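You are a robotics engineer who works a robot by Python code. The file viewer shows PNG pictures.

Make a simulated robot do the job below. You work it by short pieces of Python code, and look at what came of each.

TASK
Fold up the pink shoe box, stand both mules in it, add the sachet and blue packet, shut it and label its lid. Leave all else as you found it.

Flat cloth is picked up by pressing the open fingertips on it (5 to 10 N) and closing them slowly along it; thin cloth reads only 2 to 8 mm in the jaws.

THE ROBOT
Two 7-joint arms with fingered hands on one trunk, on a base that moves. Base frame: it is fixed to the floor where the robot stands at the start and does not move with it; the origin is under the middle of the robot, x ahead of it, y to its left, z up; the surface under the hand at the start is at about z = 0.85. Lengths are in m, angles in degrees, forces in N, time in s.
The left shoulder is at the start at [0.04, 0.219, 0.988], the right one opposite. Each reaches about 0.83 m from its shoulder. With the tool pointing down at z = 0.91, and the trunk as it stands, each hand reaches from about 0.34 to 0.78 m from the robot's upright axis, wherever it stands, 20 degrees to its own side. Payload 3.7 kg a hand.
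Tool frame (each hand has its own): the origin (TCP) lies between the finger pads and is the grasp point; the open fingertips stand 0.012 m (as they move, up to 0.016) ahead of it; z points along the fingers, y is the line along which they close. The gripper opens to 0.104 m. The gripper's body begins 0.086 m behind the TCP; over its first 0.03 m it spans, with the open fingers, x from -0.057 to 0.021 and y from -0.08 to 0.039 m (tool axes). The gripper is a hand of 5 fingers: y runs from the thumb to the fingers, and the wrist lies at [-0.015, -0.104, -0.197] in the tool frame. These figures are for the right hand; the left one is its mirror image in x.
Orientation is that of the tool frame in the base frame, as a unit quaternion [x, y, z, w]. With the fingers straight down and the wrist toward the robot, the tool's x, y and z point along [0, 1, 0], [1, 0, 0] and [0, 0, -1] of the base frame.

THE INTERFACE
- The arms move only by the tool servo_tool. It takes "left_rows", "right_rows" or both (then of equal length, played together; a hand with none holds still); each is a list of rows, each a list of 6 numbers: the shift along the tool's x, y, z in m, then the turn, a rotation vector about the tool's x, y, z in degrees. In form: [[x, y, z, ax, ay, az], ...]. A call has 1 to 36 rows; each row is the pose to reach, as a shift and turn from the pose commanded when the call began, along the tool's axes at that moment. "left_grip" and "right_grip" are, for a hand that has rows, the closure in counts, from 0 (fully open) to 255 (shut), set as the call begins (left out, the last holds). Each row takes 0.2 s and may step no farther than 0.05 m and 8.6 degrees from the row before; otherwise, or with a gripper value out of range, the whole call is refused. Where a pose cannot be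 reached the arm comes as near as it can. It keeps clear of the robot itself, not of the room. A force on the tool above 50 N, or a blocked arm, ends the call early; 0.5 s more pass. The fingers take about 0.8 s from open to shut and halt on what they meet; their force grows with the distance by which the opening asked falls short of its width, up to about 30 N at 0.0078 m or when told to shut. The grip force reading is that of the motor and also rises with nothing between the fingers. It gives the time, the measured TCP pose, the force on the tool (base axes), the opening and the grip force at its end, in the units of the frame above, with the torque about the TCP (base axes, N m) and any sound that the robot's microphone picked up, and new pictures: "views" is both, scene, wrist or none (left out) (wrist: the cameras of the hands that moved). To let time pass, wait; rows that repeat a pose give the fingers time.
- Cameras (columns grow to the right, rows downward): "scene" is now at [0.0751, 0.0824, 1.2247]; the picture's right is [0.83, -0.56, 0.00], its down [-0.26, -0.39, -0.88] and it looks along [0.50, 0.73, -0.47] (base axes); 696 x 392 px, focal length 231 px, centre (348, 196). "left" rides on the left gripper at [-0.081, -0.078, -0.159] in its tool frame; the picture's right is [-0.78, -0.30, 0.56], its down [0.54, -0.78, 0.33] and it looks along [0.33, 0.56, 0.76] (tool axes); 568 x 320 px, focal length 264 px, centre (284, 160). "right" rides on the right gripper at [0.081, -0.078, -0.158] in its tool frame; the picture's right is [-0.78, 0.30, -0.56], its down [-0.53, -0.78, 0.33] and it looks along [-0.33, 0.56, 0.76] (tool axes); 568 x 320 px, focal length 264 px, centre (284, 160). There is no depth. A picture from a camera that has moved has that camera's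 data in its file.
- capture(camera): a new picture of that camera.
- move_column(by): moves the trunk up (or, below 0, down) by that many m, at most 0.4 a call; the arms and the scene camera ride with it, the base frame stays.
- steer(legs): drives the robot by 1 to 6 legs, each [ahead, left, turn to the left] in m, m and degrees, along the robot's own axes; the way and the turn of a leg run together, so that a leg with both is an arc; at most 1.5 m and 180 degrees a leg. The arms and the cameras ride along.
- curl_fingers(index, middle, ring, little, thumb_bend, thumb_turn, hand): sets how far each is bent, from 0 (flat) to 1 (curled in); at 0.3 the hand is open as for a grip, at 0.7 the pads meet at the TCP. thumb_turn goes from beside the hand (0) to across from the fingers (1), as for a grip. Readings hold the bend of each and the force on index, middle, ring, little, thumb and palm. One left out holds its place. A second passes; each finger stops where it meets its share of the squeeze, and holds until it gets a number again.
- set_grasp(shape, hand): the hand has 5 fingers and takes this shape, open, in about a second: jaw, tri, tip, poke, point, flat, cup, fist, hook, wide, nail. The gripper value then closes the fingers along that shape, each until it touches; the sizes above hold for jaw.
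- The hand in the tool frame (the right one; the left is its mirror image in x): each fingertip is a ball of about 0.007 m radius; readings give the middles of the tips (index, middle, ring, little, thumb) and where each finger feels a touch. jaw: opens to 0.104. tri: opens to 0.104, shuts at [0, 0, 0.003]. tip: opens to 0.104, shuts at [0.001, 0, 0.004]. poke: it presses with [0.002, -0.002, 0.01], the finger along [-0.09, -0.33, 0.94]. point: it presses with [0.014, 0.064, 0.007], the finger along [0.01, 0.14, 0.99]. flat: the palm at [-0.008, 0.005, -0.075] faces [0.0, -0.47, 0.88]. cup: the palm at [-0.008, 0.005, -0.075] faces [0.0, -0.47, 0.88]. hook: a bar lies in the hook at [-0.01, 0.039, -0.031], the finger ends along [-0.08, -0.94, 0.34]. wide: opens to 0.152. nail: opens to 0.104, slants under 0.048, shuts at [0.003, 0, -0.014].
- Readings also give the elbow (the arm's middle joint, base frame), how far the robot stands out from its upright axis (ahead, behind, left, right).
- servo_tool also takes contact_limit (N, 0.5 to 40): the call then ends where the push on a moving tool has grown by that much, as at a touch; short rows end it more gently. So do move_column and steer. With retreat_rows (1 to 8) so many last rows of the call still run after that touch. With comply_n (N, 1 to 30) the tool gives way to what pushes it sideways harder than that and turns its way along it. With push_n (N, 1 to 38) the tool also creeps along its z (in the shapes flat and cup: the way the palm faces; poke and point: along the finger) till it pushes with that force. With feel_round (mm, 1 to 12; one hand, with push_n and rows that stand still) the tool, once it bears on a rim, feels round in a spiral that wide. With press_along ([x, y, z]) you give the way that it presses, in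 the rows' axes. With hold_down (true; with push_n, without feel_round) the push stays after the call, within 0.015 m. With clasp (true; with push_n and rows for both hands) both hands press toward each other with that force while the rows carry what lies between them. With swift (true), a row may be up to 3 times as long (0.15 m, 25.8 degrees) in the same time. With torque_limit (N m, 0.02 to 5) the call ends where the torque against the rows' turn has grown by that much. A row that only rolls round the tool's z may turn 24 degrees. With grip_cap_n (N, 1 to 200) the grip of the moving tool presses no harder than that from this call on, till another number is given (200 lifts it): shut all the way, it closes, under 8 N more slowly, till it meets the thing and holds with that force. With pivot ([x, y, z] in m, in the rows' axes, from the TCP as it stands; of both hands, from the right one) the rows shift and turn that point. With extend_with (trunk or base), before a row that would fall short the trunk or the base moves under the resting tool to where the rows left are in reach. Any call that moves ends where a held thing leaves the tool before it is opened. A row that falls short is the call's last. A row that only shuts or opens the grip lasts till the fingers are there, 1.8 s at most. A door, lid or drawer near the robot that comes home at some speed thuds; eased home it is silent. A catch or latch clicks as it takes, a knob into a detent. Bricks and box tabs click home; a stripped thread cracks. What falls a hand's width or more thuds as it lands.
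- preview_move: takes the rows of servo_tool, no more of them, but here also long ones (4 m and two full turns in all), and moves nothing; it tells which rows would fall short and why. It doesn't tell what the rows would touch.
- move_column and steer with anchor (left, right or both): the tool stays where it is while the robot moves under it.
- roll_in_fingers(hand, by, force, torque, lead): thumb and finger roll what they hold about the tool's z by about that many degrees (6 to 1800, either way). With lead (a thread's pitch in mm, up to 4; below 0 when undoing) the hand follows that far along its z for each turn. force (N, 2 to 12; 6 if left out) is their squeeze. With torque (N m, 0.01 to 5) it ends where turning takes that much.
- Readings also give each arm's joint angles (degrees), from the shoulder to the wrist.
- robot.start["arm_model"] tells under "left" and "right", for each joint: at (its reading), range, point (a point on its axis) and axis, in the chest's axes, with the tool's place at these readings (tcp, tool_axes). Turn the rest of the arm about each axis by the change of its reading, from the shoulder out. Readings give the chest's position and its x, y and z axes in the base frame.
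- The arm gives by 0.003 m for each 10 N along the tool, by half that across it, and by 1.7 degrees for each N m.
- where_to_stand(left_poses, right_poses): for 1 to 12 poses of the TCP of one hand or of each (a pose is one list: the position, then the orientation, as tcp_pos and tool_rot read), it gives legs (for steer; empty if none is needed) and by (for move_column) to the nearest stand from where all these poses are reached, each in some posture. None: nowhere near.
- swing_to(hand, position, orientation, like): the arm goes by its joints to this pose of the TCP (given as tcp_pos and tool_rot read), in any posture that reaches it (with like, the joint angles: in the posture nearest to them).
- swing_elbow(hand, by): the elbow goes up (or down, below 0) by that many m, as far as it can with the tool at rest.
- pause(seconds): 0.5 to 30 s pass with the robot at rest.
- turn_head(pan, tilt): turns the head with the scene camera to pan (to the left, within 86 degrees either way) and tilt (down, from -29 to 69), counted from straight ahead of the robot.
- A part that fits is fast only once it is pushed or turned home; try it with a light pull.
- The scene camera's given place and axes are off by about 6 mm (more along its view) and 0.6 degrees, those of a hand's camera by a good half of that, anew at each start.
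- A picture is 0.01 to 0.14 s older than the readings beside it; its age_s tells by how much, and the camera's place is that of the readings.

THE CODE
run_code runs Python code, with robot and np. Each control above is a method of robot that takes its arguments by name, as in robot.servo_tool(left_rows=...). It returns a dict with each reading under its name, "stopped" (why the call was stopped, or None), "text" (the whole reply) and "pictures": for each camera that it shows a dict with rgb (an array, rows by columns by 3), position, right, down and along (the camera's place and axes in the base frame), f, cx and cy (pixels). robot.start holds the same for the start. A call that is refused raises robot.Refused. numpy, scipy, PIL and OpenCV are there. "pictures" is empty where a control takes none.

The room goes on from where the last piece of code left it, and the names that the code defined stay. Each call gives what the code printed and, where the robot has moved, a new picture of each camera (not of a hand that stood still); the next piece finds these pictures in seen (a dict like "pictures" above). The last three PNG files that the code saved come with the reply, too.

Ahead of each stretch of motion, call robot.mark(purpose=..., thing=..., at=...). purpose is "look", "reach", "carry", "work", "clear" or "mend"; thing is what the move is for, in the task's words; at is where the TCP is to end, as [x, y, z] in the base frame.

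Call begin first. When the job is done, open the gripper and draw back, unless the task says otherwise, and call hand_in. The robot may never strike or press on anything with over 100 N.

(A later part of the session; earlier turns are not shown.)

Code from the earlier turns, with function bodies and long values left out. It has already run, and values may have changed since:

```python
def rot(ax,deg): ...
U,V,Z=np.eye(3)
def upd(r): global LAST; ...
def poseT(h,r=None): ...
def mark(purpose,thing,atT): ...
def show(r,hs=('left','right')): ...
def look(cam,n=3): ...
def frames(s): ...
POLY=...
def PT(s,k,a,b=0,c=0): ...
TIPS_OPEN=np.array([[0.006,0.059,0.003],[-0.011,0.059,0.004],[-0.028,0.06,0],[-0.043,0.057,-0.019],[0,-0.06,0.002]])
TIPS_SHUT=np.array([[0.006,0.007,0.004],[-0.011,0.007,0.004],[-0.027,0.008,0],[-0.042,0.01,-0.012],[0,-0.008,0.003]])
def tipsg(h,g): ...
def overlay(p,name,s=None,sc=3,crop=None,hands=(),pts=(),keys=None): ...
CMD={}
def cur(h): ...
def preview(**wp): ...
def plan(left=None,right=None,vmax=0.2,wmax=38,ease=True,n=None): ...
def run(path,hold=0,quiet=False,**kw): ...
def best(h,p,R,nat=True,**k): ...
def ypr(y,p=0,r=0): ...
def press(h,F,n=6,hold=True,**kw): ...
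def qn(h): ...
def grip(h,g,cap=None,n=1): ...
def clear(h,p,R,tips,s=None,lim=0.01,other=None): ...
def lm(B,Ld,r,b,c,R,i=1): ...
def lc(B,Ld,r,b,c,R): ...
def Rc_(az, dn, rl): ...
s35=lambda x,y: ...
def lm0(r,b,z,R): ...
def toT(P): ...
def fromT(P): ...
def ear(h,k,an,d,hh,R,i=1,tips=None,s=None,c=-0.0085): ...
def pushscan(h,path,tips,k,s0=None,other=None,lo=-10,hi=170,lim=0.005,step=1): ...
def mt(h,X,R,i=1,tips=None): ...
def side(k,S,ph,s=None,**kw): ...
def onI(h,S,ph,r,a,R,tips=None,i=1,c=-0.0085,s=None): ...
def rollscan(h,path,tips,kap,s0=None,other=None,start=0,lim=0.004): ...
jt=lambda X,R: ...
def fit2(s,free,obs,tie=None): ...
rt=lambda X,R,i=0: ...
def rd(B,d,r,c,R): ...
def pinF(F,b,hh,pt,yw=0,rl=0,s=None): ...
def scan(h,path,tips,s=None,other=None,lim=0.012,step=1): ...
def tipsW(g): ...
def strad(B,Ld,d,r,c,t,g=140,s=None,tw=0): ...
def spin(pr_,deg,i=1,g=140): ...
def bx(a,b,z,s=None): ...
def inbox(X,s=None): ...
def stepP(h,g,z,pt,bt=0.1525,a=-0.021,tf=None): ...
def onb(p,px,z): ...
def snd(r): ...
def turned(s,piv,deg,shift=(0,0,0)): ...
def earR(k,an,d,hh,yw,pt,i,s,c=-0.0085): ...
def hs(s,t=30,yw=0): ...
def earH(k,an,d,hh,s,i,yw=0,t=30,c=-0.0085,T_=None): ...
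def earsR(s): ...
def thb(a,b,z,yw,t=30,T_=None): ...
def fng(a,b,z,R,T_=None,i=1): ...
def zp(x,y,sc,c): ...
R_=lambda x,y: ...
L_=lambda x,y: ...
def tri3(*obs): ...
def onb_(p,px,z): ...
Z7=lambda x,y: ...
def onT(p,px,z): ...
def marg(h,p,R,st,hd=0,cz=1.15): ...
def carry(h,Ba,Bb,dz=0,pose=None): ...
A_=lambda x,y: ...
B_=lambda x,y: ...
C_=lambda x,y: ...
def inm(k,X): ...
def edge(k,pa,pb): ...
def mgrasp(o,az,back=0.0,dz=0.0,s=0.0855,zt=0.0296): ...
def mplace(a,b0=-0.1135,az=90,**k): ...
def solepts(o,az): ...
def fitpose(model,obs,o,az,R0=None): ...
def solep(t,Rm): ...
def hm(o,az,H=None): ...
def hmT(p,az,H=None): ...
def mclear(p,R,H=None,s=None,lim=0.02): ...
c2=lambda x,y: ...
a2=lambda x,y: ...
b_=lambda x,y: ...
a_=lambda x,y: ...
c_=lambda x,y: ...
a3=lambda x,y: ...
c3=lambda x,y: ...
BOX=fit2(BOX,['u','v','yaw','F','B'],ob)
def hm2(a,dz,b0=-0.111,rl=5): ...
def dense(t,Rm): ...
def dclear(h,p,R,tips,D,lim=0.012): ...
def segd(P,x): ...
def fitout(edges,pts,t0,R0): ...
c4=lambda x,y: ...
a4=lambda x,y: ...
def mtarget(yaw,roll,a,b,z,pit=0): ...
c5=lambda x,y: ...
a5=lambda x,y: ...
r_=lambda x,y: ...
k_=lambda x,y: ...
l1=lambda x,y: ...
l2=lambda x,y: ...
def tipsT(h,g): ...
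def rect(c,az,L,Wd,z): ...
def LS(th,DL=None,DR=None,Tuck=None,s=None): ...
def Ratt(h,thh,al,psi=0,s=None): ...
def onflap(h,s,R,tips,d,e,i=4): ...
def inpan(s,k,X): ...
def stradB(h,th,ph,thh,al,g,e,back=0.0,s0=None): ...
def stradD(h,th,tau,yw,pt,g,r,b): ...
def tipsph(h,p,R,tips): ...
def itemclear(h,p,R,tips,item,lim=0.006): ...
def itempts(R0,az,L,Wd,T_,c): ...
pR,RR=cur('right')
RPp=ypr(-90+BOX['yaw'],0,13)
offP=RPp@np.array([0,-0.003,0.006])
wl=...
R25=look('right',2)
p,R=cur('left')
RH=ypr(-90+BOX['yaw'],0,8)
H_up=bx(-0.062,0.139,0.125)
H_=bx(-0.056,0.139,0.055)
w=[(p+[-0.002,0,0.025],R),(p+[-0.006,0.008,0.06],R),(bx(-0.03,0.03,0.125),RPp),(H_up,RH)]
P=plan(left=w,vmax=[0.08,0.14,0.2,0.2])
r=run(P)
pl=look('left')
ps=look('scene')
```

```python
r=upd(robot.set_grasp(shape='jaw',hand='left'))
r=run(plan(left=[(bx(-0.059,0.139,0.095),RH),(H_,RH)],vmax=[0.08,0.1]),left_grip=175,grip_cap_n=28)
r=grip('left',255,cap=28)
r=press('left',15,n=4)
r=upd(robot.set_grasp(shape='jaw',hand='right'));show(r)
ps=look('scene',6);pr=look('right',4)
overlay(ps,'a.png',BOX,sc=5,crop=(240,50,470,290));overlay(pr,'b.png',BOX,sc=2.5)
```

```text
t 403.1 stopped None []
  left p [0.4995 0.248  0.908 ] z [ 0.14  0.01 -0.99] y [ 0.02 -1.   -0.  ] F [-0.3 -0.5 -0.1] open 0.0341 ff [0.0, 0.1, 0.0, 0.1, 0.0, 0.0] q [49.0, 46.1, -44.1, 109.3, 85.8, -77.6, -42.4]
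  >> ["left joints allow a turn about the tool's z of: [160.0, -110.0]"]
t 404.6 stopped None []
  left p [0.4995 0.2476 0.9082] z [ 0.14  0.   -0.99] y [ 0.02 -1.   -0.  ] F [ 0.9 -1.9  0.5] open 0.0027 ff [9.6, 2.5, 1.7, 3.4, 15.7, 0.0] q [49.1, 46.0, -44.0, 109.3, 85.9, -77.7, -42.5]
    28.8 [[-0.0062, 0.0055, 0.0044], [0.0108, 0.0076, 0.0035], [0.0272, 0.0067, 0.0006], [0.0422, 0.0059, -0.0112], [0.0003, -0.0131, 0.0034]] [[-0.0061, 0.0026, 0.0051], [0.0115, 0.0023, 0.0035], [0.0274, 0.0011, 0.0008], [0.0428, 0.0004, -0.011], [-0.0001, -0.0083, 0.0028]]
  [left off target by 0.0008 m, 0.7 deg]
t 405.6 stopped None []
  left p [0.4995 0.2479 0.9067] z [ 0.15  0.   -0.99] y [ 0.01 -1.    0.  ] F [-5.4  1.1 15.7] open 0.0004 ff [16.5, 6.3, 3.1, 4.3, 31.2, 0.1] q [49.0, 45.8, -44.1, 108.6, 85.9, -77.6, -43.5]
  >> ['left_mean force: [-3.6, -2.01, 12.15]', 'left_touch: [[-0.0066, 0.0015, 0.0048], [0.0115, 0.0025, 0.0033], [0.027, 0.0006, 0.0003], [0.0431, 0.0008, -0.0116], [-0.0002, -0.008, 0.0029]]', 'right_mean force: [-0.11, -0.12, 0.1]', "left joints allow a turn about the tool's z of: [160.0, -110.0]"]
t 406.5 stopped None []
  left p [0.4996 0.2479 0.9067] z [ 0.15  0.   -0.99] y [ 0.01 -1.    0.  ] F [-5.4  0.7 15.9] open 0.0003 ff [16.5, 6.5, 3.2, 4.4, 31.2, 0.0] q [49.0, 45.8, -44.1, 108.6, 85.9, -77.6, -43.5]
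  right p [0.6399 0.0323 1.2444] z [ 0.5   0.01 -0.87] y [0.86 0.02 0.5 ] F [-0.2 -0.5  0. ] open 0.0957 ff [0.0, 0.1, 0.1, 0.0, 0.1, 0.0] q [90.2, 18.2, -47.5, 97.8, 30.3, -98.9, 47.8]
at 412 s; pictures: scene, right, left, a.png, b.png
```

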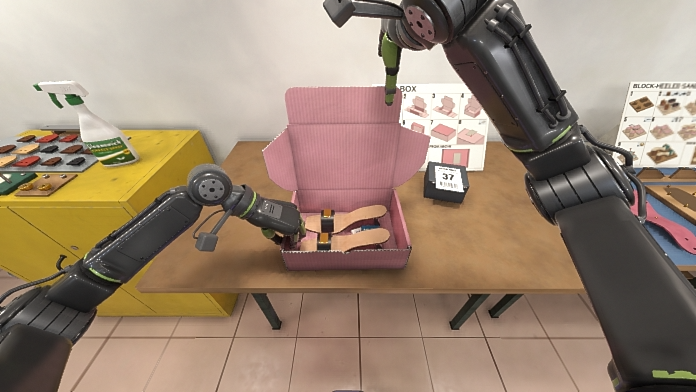

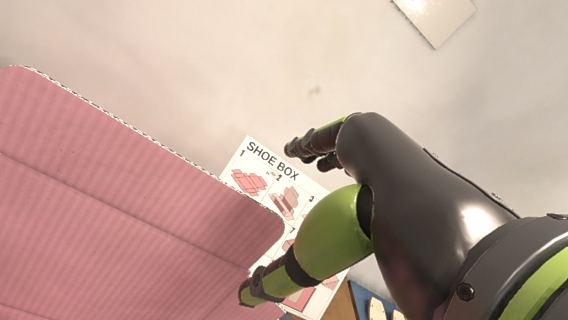

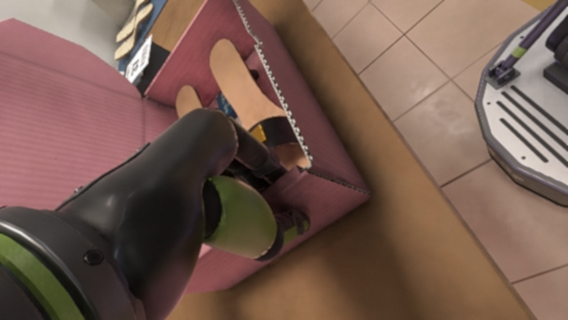

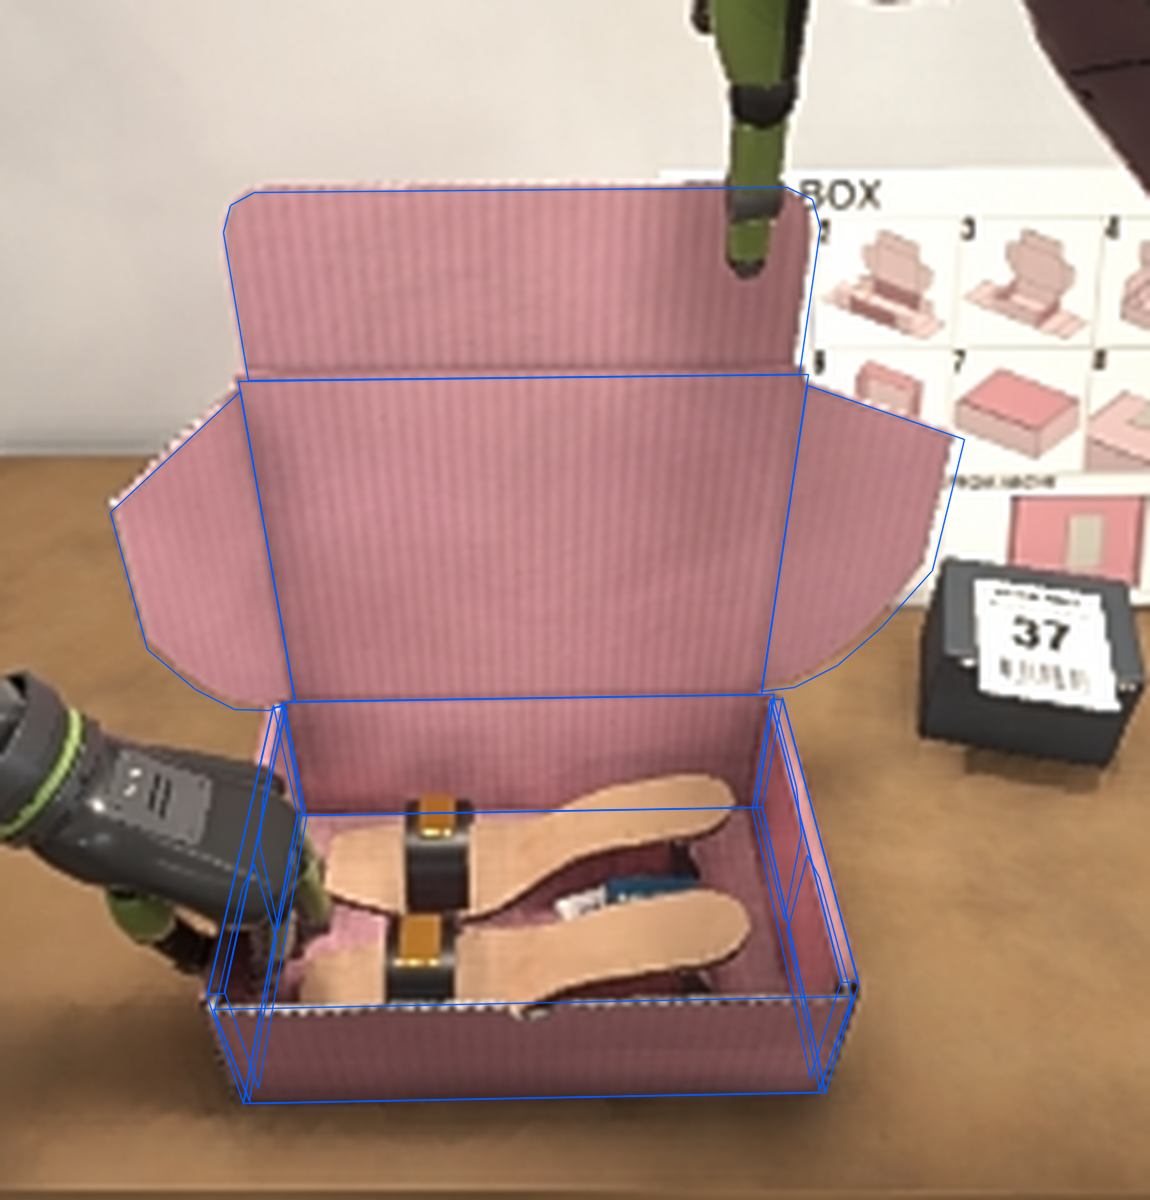

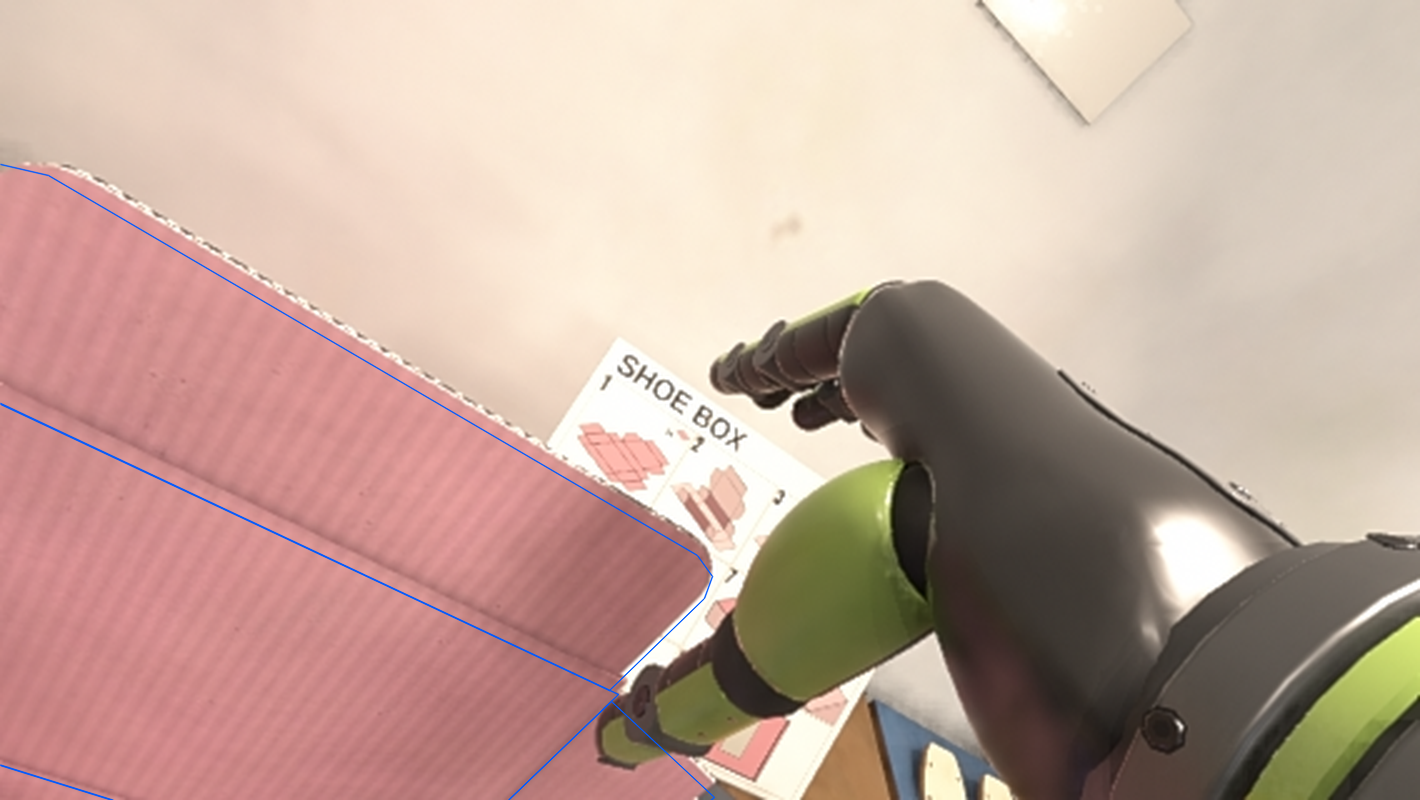

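```python
import inspect
from PIL import Image
ps=look('scene');pr=look('right');pl=look('left')
overlay(ps,'s.png',BOX,2)
overlay(pr,'r.png',BOX,2)
overlay(pl,'l.png',BOX,2)
```

```text
at 418 s; pictures: s.png, r.png, l.png
```

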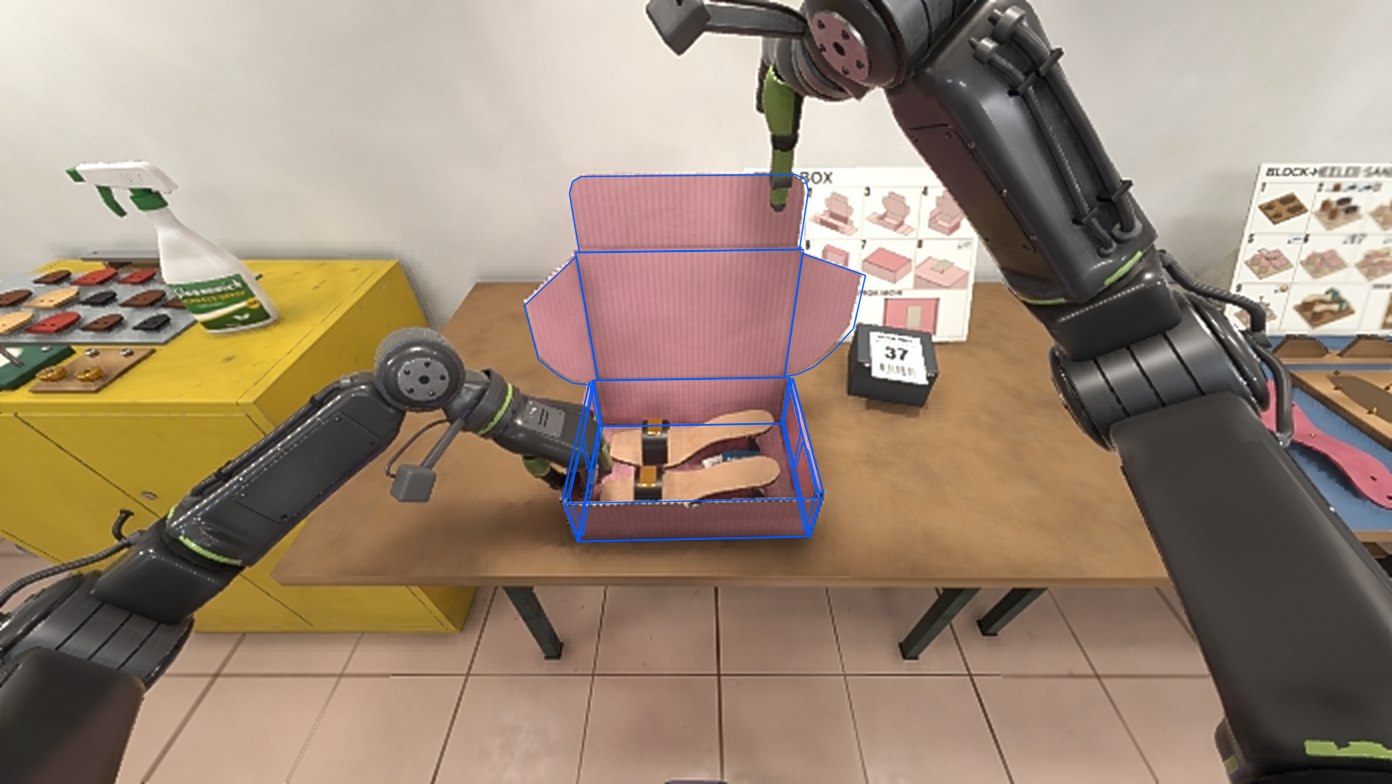

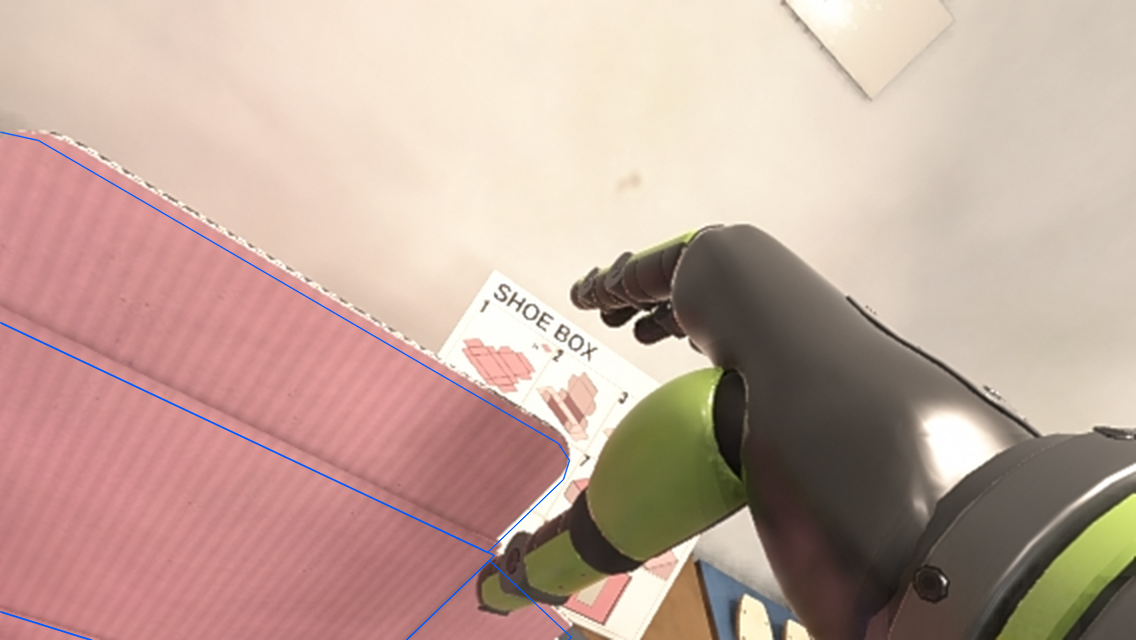

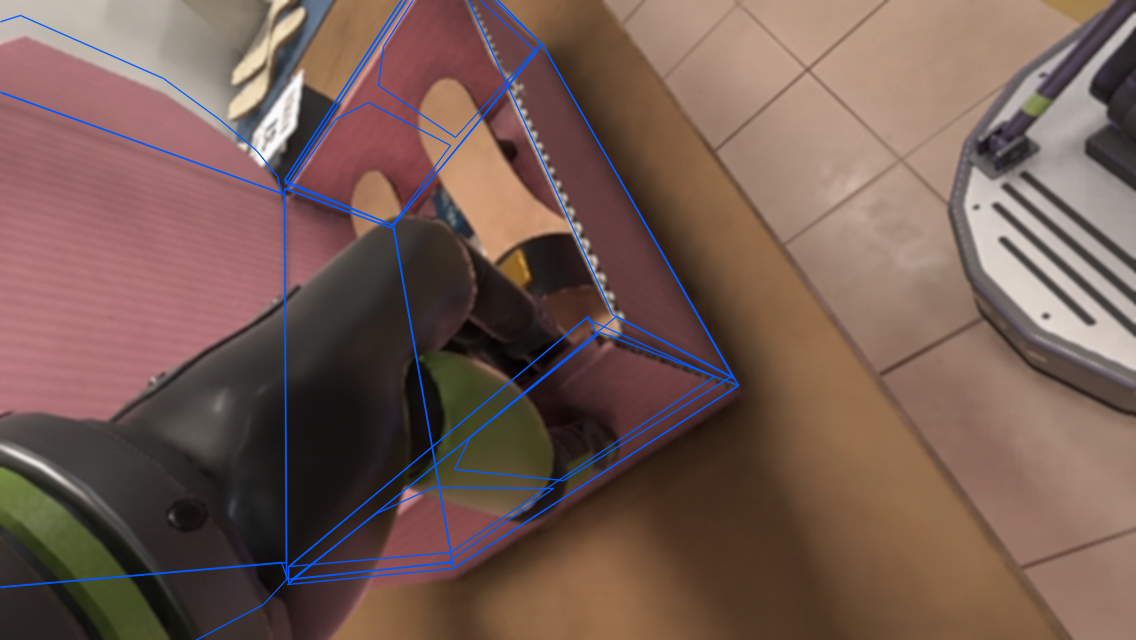

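```python
overlay(pr,'r.png',None,8,(200,180,320,320))
overlay(ps,'s.png',None,6,(250,70,500,200))
print(POLY['Tuck'],POLY['DR'],POLY['Lid'])
print(TIPS_OPEN,TIPS_SHUT)
```

```text
[(0, -0.127), (0.065, -0.127), (0.076, -0.122), (0.081, -0.111), (0.081, 0.111), (0.076, 0.122), (0.065, 0.127), (0, 0.127)] [(0, 0.002), (0.018, 0.005), (0.04, 0.02), (0.06, 0.045), (0.08, 0.081), (0.08, 0.154), (0, 0.182)] [(0, -0.1315), (0.187, -0.1315), (0.187, 0.1315), (0, 0.1315)]
[[ 0.006  0.059  0.003]
 [-0.011  0.059  0.004]
 [-0.028  0.06   0.   ]
 [-0.043  0.057 -0.019]
 [ 0.    -0.06   0.002]] [[ 0.006  0.007  0.004]
 [-0.011  0.007  0.004]
 [-0.027  0.008  0.   ]
 [-0.042  0.01  -0.012]
 [ 0.    -0.008  0.003]]
at 418 s; pictures: r.png, s.png
```

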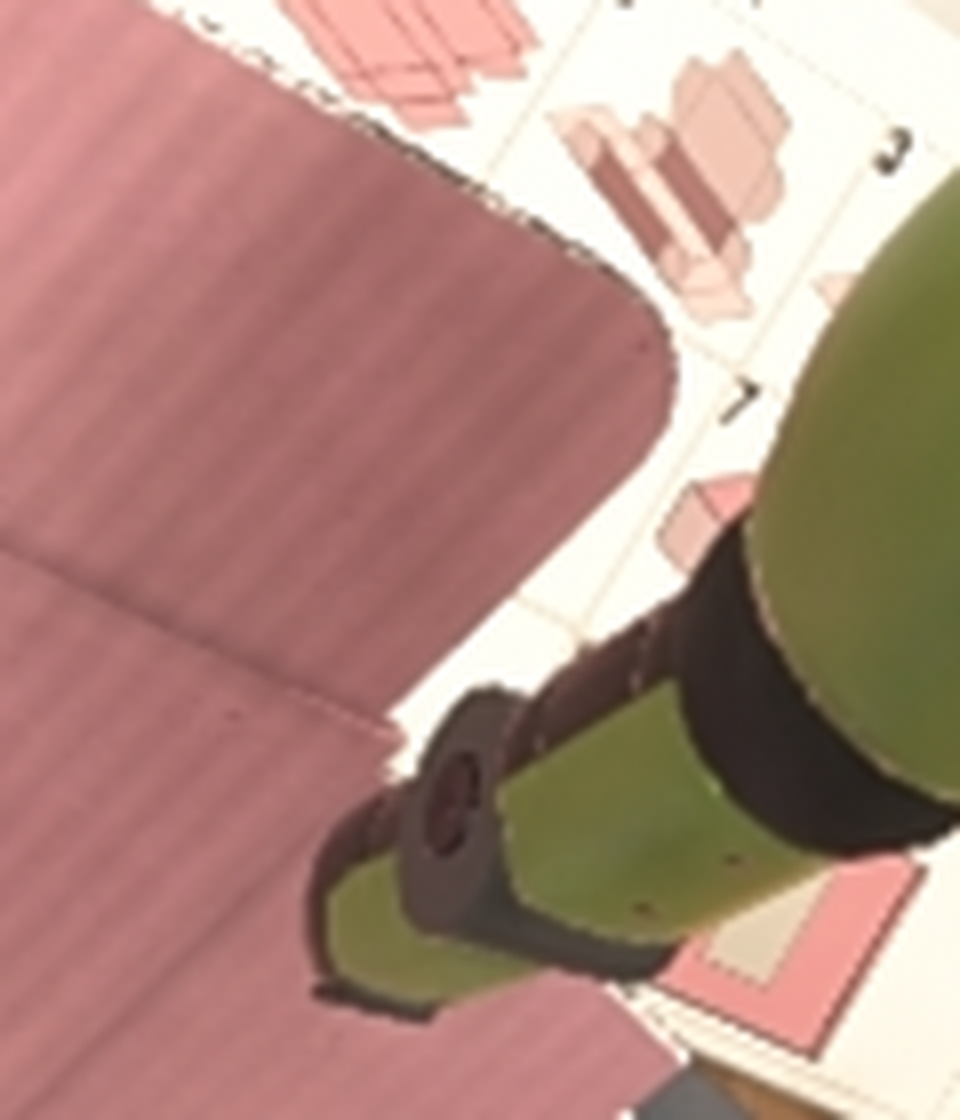

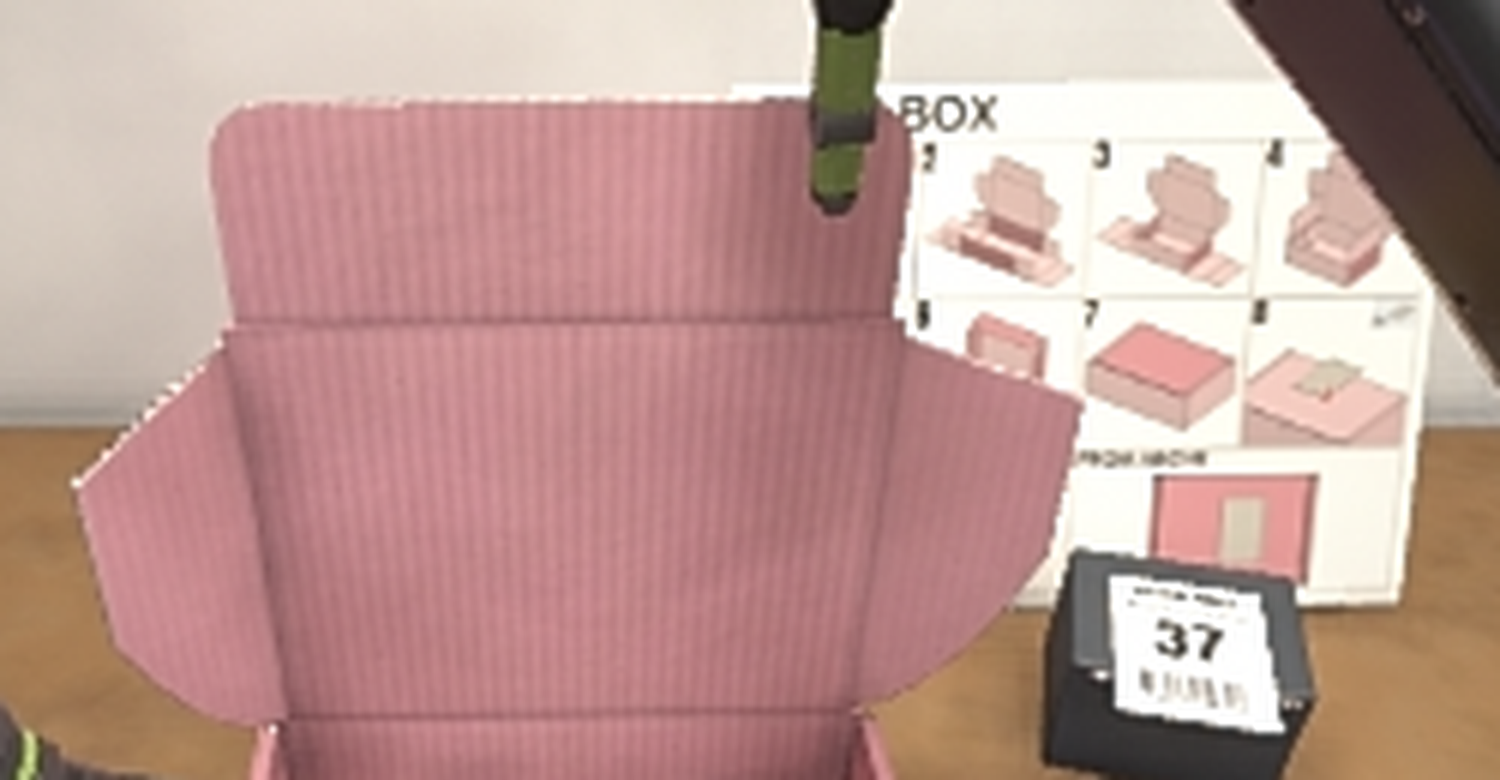

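```python
X,res=tri3((pr,zp(385,718,8,(200,180))),(ps,zp(893,318,6,(250,70))));print(X,res,PT(BOX,'Tuck',0,-0.127),inpan(BOX,'Lid',X))
X2,res=tri3((pr,zp(670,335,8,(200,180))),(ps,zp(902,112,6,(250,70))));print(X2,res,PT(BOX,'Tuck',0.076,-0.122),inpan(BOX,'Lid',X2))
print(frames(BOX)['Lid'])
Cr=PT(BOX,'Tuck',0,-0.08)+ (X-PT(BOX,'Tuck',0,-0.127))*np.array([1,0,1])*0.7
print('crease',Cr)
Ab=rot(Z,BOX['yaw'])@U
def tk(tau,pt,r=0.062,bias=0.0,lean=3.5):
    a=np.radians(tau-lean);return (Cr+r*(np.cos(a)*Z-np.sin(a)*Ab)-bias*Ab,ypr(BOX['yaw'],pt))
st=(0.053,0.105)
for tau,pt in[(0,30),(10,38),(20,47),(30,55),(45,64),(60,71),(75,77),(90,82),(100,85)]:
    p,R=tk(tau,pt);print(tau,pt,p.round(3),best('right',p,R))
print(qn('right'))
```

```text
[ 0.6788 -0.0148  1.1296] [array([-1.9, -0.1]), array([ 0.8, -0.5])] [ 0.6719 -0.0145  1.1271] [ 0.1898 -0.1275 -0.0067]
[ 0.6867 -0.0075  1.2025] [array([-0.8,  0. ]), array([ 0.3, -0.3])] [ 0.6759 -0.0094  1.203 ] [ 0.2631 -0.1203 -0.0109]
(array([0.6593, 0.1123, 0.9404]), array([0.0531, 0.0012, 0.9986]), array([-0.0218,  0.9998,  0.    ]), array([-0.9984, -0.0217,  0.0531]))
crease [0.6757 0.0325 1.1288]
0 30 [0.679 0.033 1.191] (46, array([117.,  28., -97.,  95.,  51., -69.,  76.]), array([ 0.36, -0.25,  1.28]))
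10 38 [0.669 0.032 1.19 ] (41, array([116.,  30., -98., 103.,  39., -71.,  84.]), array([ 0.35, -0.26,  1.27]))
20 47 [0.658 0.032 1.188] (33, array([ 119.,   31., -105.,  111.,   27.,  -73.,   97.]), array([ 0.35, -0.26,  1.28]))
30 55 [0.648 0.032 1.184] (28, array([ 115.,   32., -107.,  116.,   14.,  -78.,  102.]), array([ 0.35, -0.27,  1.26]))
45 64 [0.635 0.032 1.175] (24, array([ 55.,  21., -47., 120., -21., -75.,  53.]), array([ 0.35, -0.21,  0.99]))
60 71 [0.624 0.031 1.163] (22, array([ 49.,  22., -48., 122., -33., -68.,  57.]), array([ 0.33, -0.22,  0.96]))
75 77 [0.617 0.031 1.149] (23, array([ 47.,  26., -55., 121., -44., -66.,  68.]), array([ 0.32, -0.24,  0.96]))
90 82 [0.614 0.031 1.133] (25, array([ 43.,  26., -55., 119., -56., -62.,  75.]), array([ 0.3 , -0.24,  0.94]))
100 85 [0.614 0.031 1.122] (27, array([ 45.,  28., -61., 117., -62., -64.,  84.]), array([ 0.31, -0.25,  0.95]))
[ 90.2  18.2 -47.5  97.8  30.3 -98.9  47.8]
at 418 s; pictures: none, as the robot has not moved
```

```python
CMD.pop('right',None)
p0,R0=tk(0,30)
p0=p0+np.array([0.001,0,0])
path=plan(right=[(p0,R0)],vmax=0.12)
fold=[tk(t,pt,bias=b) for t,pt,b in[(10,39,0.004),(20,48,0.006),(30,56,0.006),(45,64,0.004),(60,71,0.002),(75,77,0.0),(90,82,0)]]
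preview(right=[(p0,R0)]+fold)
mark('reach','tuck flap of the pink shoe box lid',p0)
r=run(path,right_grip=120,grip_cap_n=28)
r=grip('right',255,28)
ps=look('scene');pr=look('right')
overlay(ps,'s.png',BOX,3,(230,0,520,290))
overlay(pr,'r.png',None,2)
```

```text
every row is in reach
right fingertips at the last pose, as now bent (base frame): [[0.552, 0.299, 1.189], [0.56, 0.284, 1.19], [0.565, 0.268, 1.191], [0.554, 0.246, 1.192], [0.538, 0.286, 1.074]]
t 421.7 stopped None []
  right p [0.682  0.0337 1.1915] z [ 0.5   0.01 -0.87] y [0.87 0.01 0.5 ] F [-0.3  1.2  0.4] open 0.0545 ff [0.1, 0.0, 0.1, 0.1, 0.1, 0.0] q [83.8, 18.6, -50.0, 94.3, 25.4, -90.3, 48.3]
  >> ['left_touch: [[-0.0053, 0.0015, 0.0054], [0.0116, 0.0021, 0.0045], [0.0272, 0.0009, 0.0], [0.043, 0.0011, -0.0117], [0.0006, -0.008, 0.0027]]', "right joints allow a turn about the tool's z of: [50.0, -120.0]"]
t 424.4 stopped None []
  right p [0.6822 0.0324 1.1902] z [ 0.49  0.01 -0.87] y [0.87 0.02 0.49] F [-1.6  0.9 -0.8] open 0.0 ff [15.8, 5.1, 4.1, 1.8, 27.1, 0.0] q [84.0, 18.5, -49.9, 93.8, 26.0, -90.5, 47.9]
    28.0 [[0.0051, 0.0006, 0.0036], [-0.0116, 0.0018, 0.0016], [-0.0278, 0.0023, -0.0005], [-0.0438, 0.0033, -0.0118], [0.0002, -0.0122, 0.0029]] [[0.0073, 0.0043, -0.0164], [-0.0112, -0.0027, 0.0003], [-0.0284, -0.0022, -0.0015], [-0.0396, 0.0017, -0.0099], [-0.0004, -0.0076, 0.004]]
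at 424 s; pictures: scene, right, s.png, r.png
```

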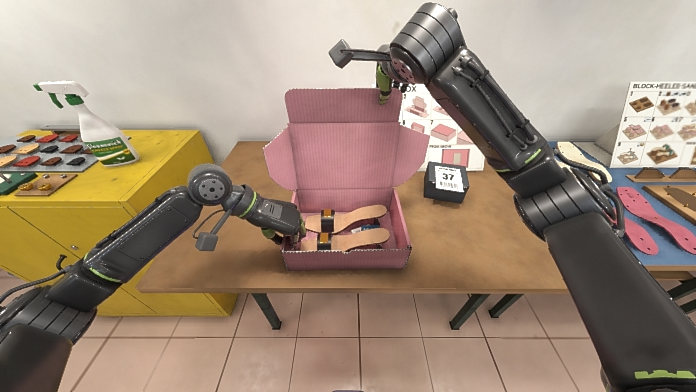

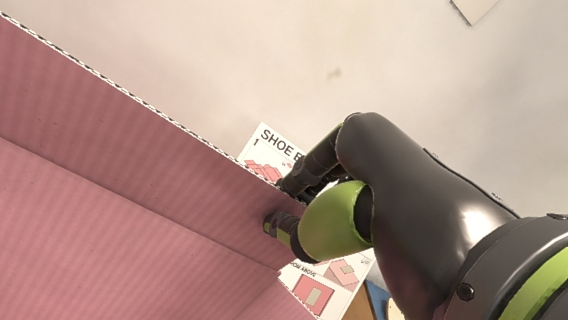

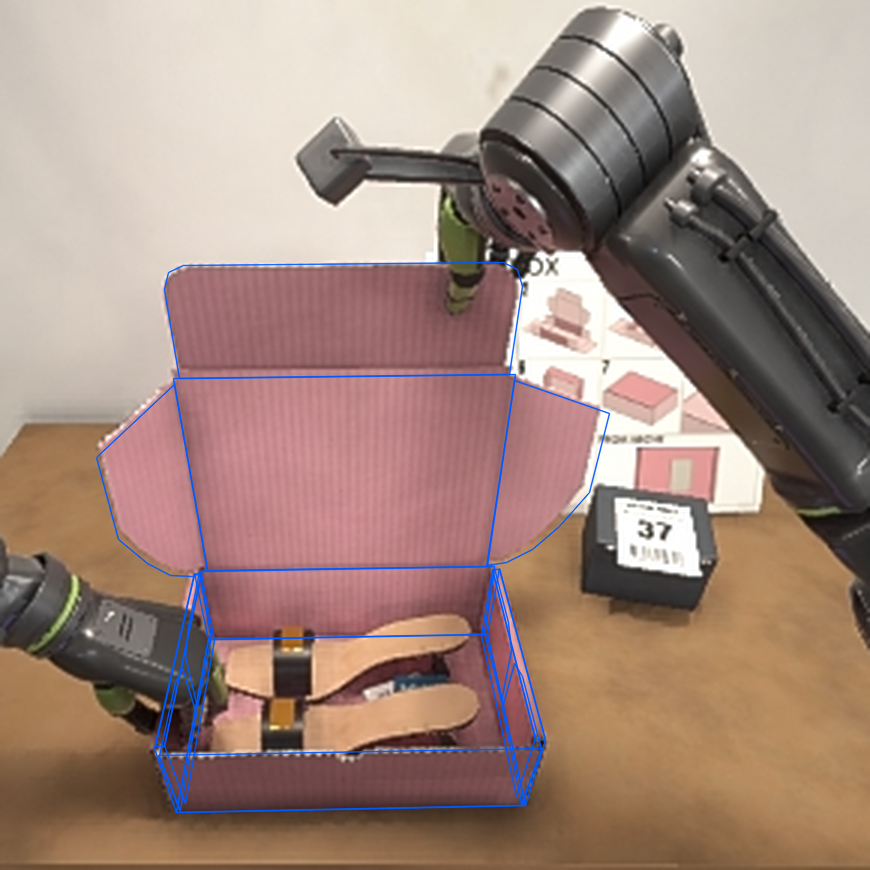

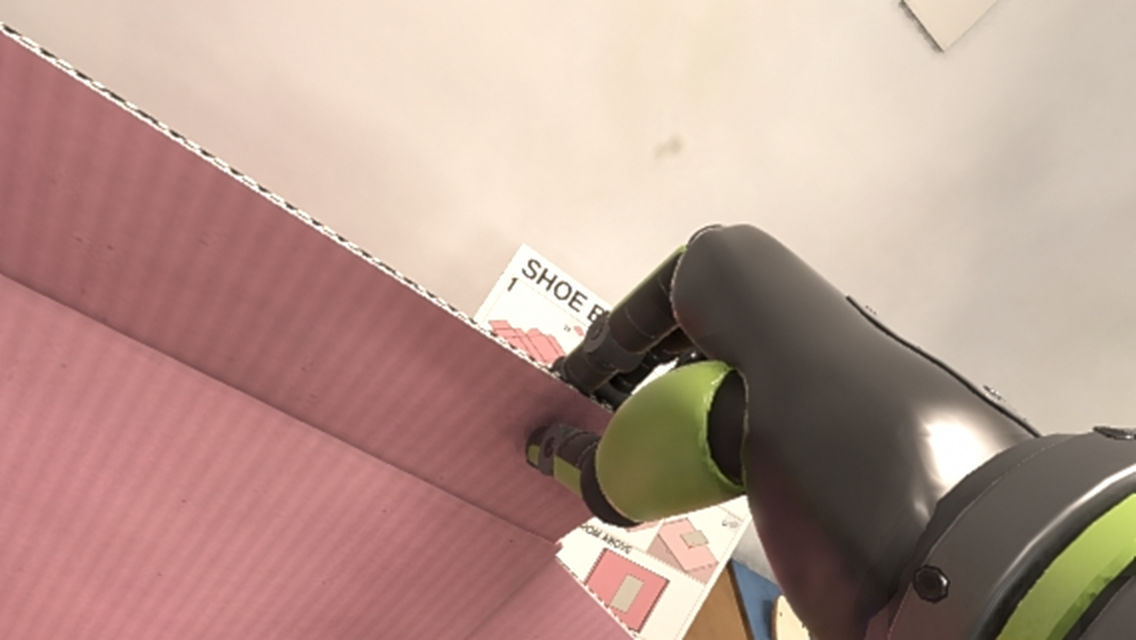

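```python
src=inspect.getsource(frames).replace('e*0.187','e*LIDL')
LIDL=0.1895
exec(src)
POLY['Lid']=[(0,-0.1315),(LIDL,-0.1315),(LIDL,0.1315),(0,0.1315)]
c3=(230,0)
obs=[(pr,zp(560,541,2,(0,0)),'Tuck',(0,-0.127)),
 (pr,zp(2,25,2,(0,0)),'Tuck',(0.081,-0.1,0.081,0.1)),(pr,zp(300,225,2,(0,0)),'Tuck',(0.081,-0.1,0.081,0.1)),(pr,zp(550,374,2,(0,0)),'Tuck',(0.081,-0.1,0.081,0.1)),
 (pr,zp(2,273,2,(0,0)),'Tuck',(0,-0.1,0,0.1)),(pr,zp(300,420,2,(0,0)),'Tuck',(0,-0.1,0,0.1)),
 (ps,zp(506,368,3,c3),'Tuck',(0,-0.127)),(ps,zp(178,370,3,c3),'Tuck',(0,0.127)),(ps,zp(300,264,3,c3),'Tuck',(0.081,-0.1,0.081,0.1))]
S1=fit2(BOX,['Lid','Tuck'],obs)
print(180-S1['B']-S1['Lid'],PT(S1,'Tuck',0,-0.08))
p,R=poseT('right');Xp=p+R@np.array([0,-0.006,0.003]);print(inpan(S1,'Tuck',Xp))
overlay(ps,'s.png',S1,3,(230,0,520,290))
overlay(pr,'r.png',S1,2)
```

```text
{'Lid': -4.0163, 'Tuck': 14.3076} res [-3.6  1.2  2.6 -3.1  0.  -0.2 -0.4  0.2 -0.9  1.1 -0.4 -0.3]
96.93459980068751 [0.6839 0.0328 1.1285]
[ 0.0564 -0.0803 -0.0018]
at 424 s; pictures: s.png, r.png
```

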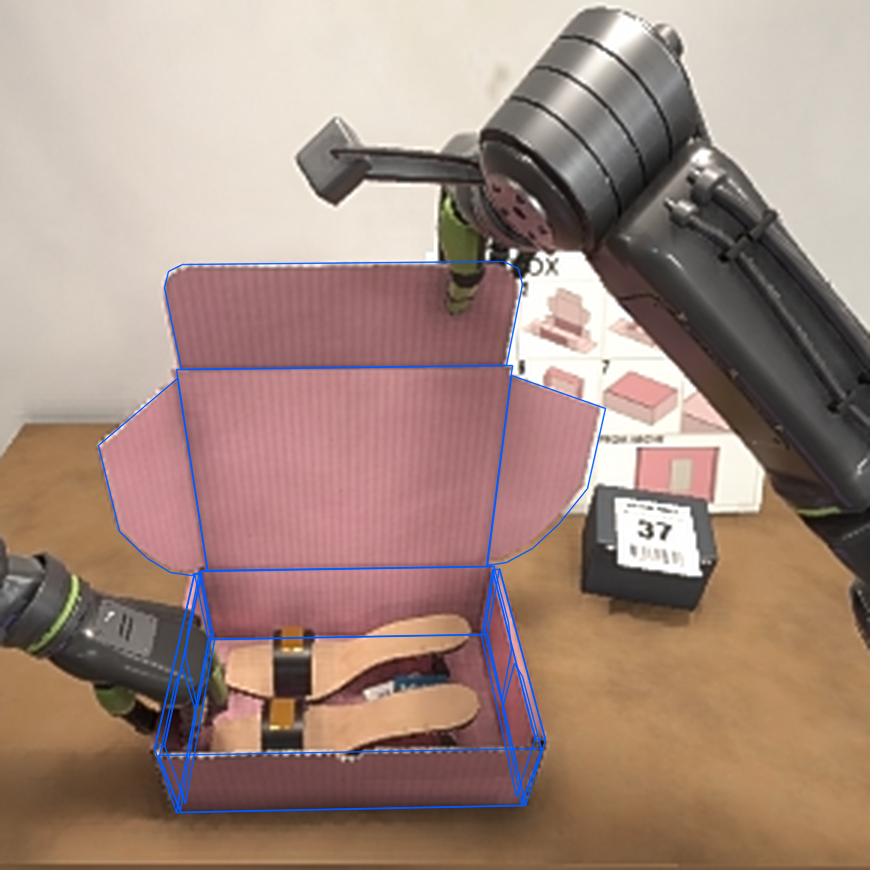

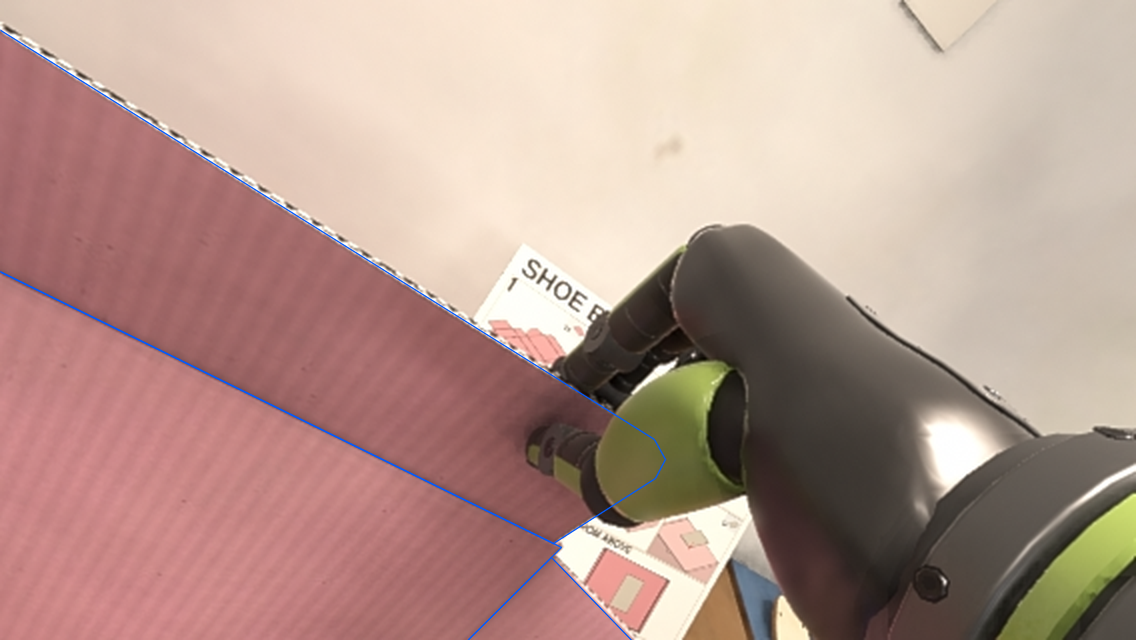

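```python
off=np.array([0,-0.006,0.003])
def tk2(th,tau,pt,r=0.0564):
    s=LS(th,Tuck=tau);R=ypr(BOX['yaw'],pt);return (PT(s,'Tuck',r,-0.0803,-0.0018)-R@off,R)
print(tk2(96.9,14.3,30)[0],cur('right')[0])
fold=[tk2(*a) for a in[(95.8,30,46),(94.5,45,59),(93.5,60,69),(93,75,77),(93,92,84)]]
path=plan(right=fold,vmax=0.06,wmax=30)
pv=preview(right=path['right'])
if 'every row is in reach' in pv['text']:
    mark('work','tuck flap of the pink shoe box lid',fold[-1][0])
    r=run(path,hold=1);show(r,['left']);print(r['right_touch'],r['right_fingertips'])
ps=look('scene');pr=look('right')
S1=LS(93,Tuck=92)
overlay(ps,'s.png',S1,3,(230,0,520,290))
overlay(pr,'r.png',S1,2)
```

```text
[0.682  0.0325 1.1903] [0.6805 0.0326 1.1907]
every row is in reach
right fingertips at the last pose, as now bent (base frame): [[0.544, 0.295, 1.139], [0.55, 0.279, 1.14], [0.556, 0.263, 1.142], [0.552, 0.244, 1.143], [0.545, 0.289, 1.126]]
t 427.3 stopped None []
  right p [0.6123 0.0306 1.1425] z [ 0.99  0.02 -0.1 ] y [0.1  0.01 1.  ] F [-0.8 -1.9  5.3] open 0.0 ff [14.2, 8.2, 5.8, 0.6, 24.2, 0.0] q [55.5, 32.1, -70.0, 118.8, -54.7, -72.4, 84.5]
  >> ['left_touch: [[-0.0067, 0.0023, 0.0041], [0.0108, 0.002, 0.0039], [0.0265, 0.0009, -0.0005], [0.0433, 0.0005, -0.0117], [-0.0003, -0.0078, 0.0024]]', 'right_touch: [[0.0078, -0.0016, 0.0028], [-0.0094, -0.0017, 0.0014], [-0.0276, -0.0017, -0.0013], [-0.0387, -0.0011, -0.012], [0.0011, -0.0058, 0.0027]]', "right joints allow a turn about the tool's z of: [110.0, -230.0]"]
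t 427.3 stopped None []
  left p [0.5005 0.2475 0.9066] z [ 0.15  0.   -0.99] y [ 0.01 -1.   -0.  ] F [-2.7  2.  14.3] open 0.0002 ff [17.7, 5.3, 2.4, 4.4, 31.1, 0.0] q [48.8, 45.8, -44.1, 108.5, 85.6, -77.2, -43.6]
[[0.0078, -0.0016, 0.0028], [-0.0094, -0.0017, 0.0014], [-0.0276, -0.0017, -0.0013], [-0.0387, -0.0011, -0.012], [0.0011, -0.0058, 0.0027]] [[0.0075, 0.002, 0.0038], [-0.0088, 0.0025, 0.0015], [-0.0271, 0.0027, -0.0003], [-0.0406, 0.0043, -0.0124], [0.0011, -0.0103, 0.0027]]
at 427 s; pictures: scene, right, s.png, r.png
```

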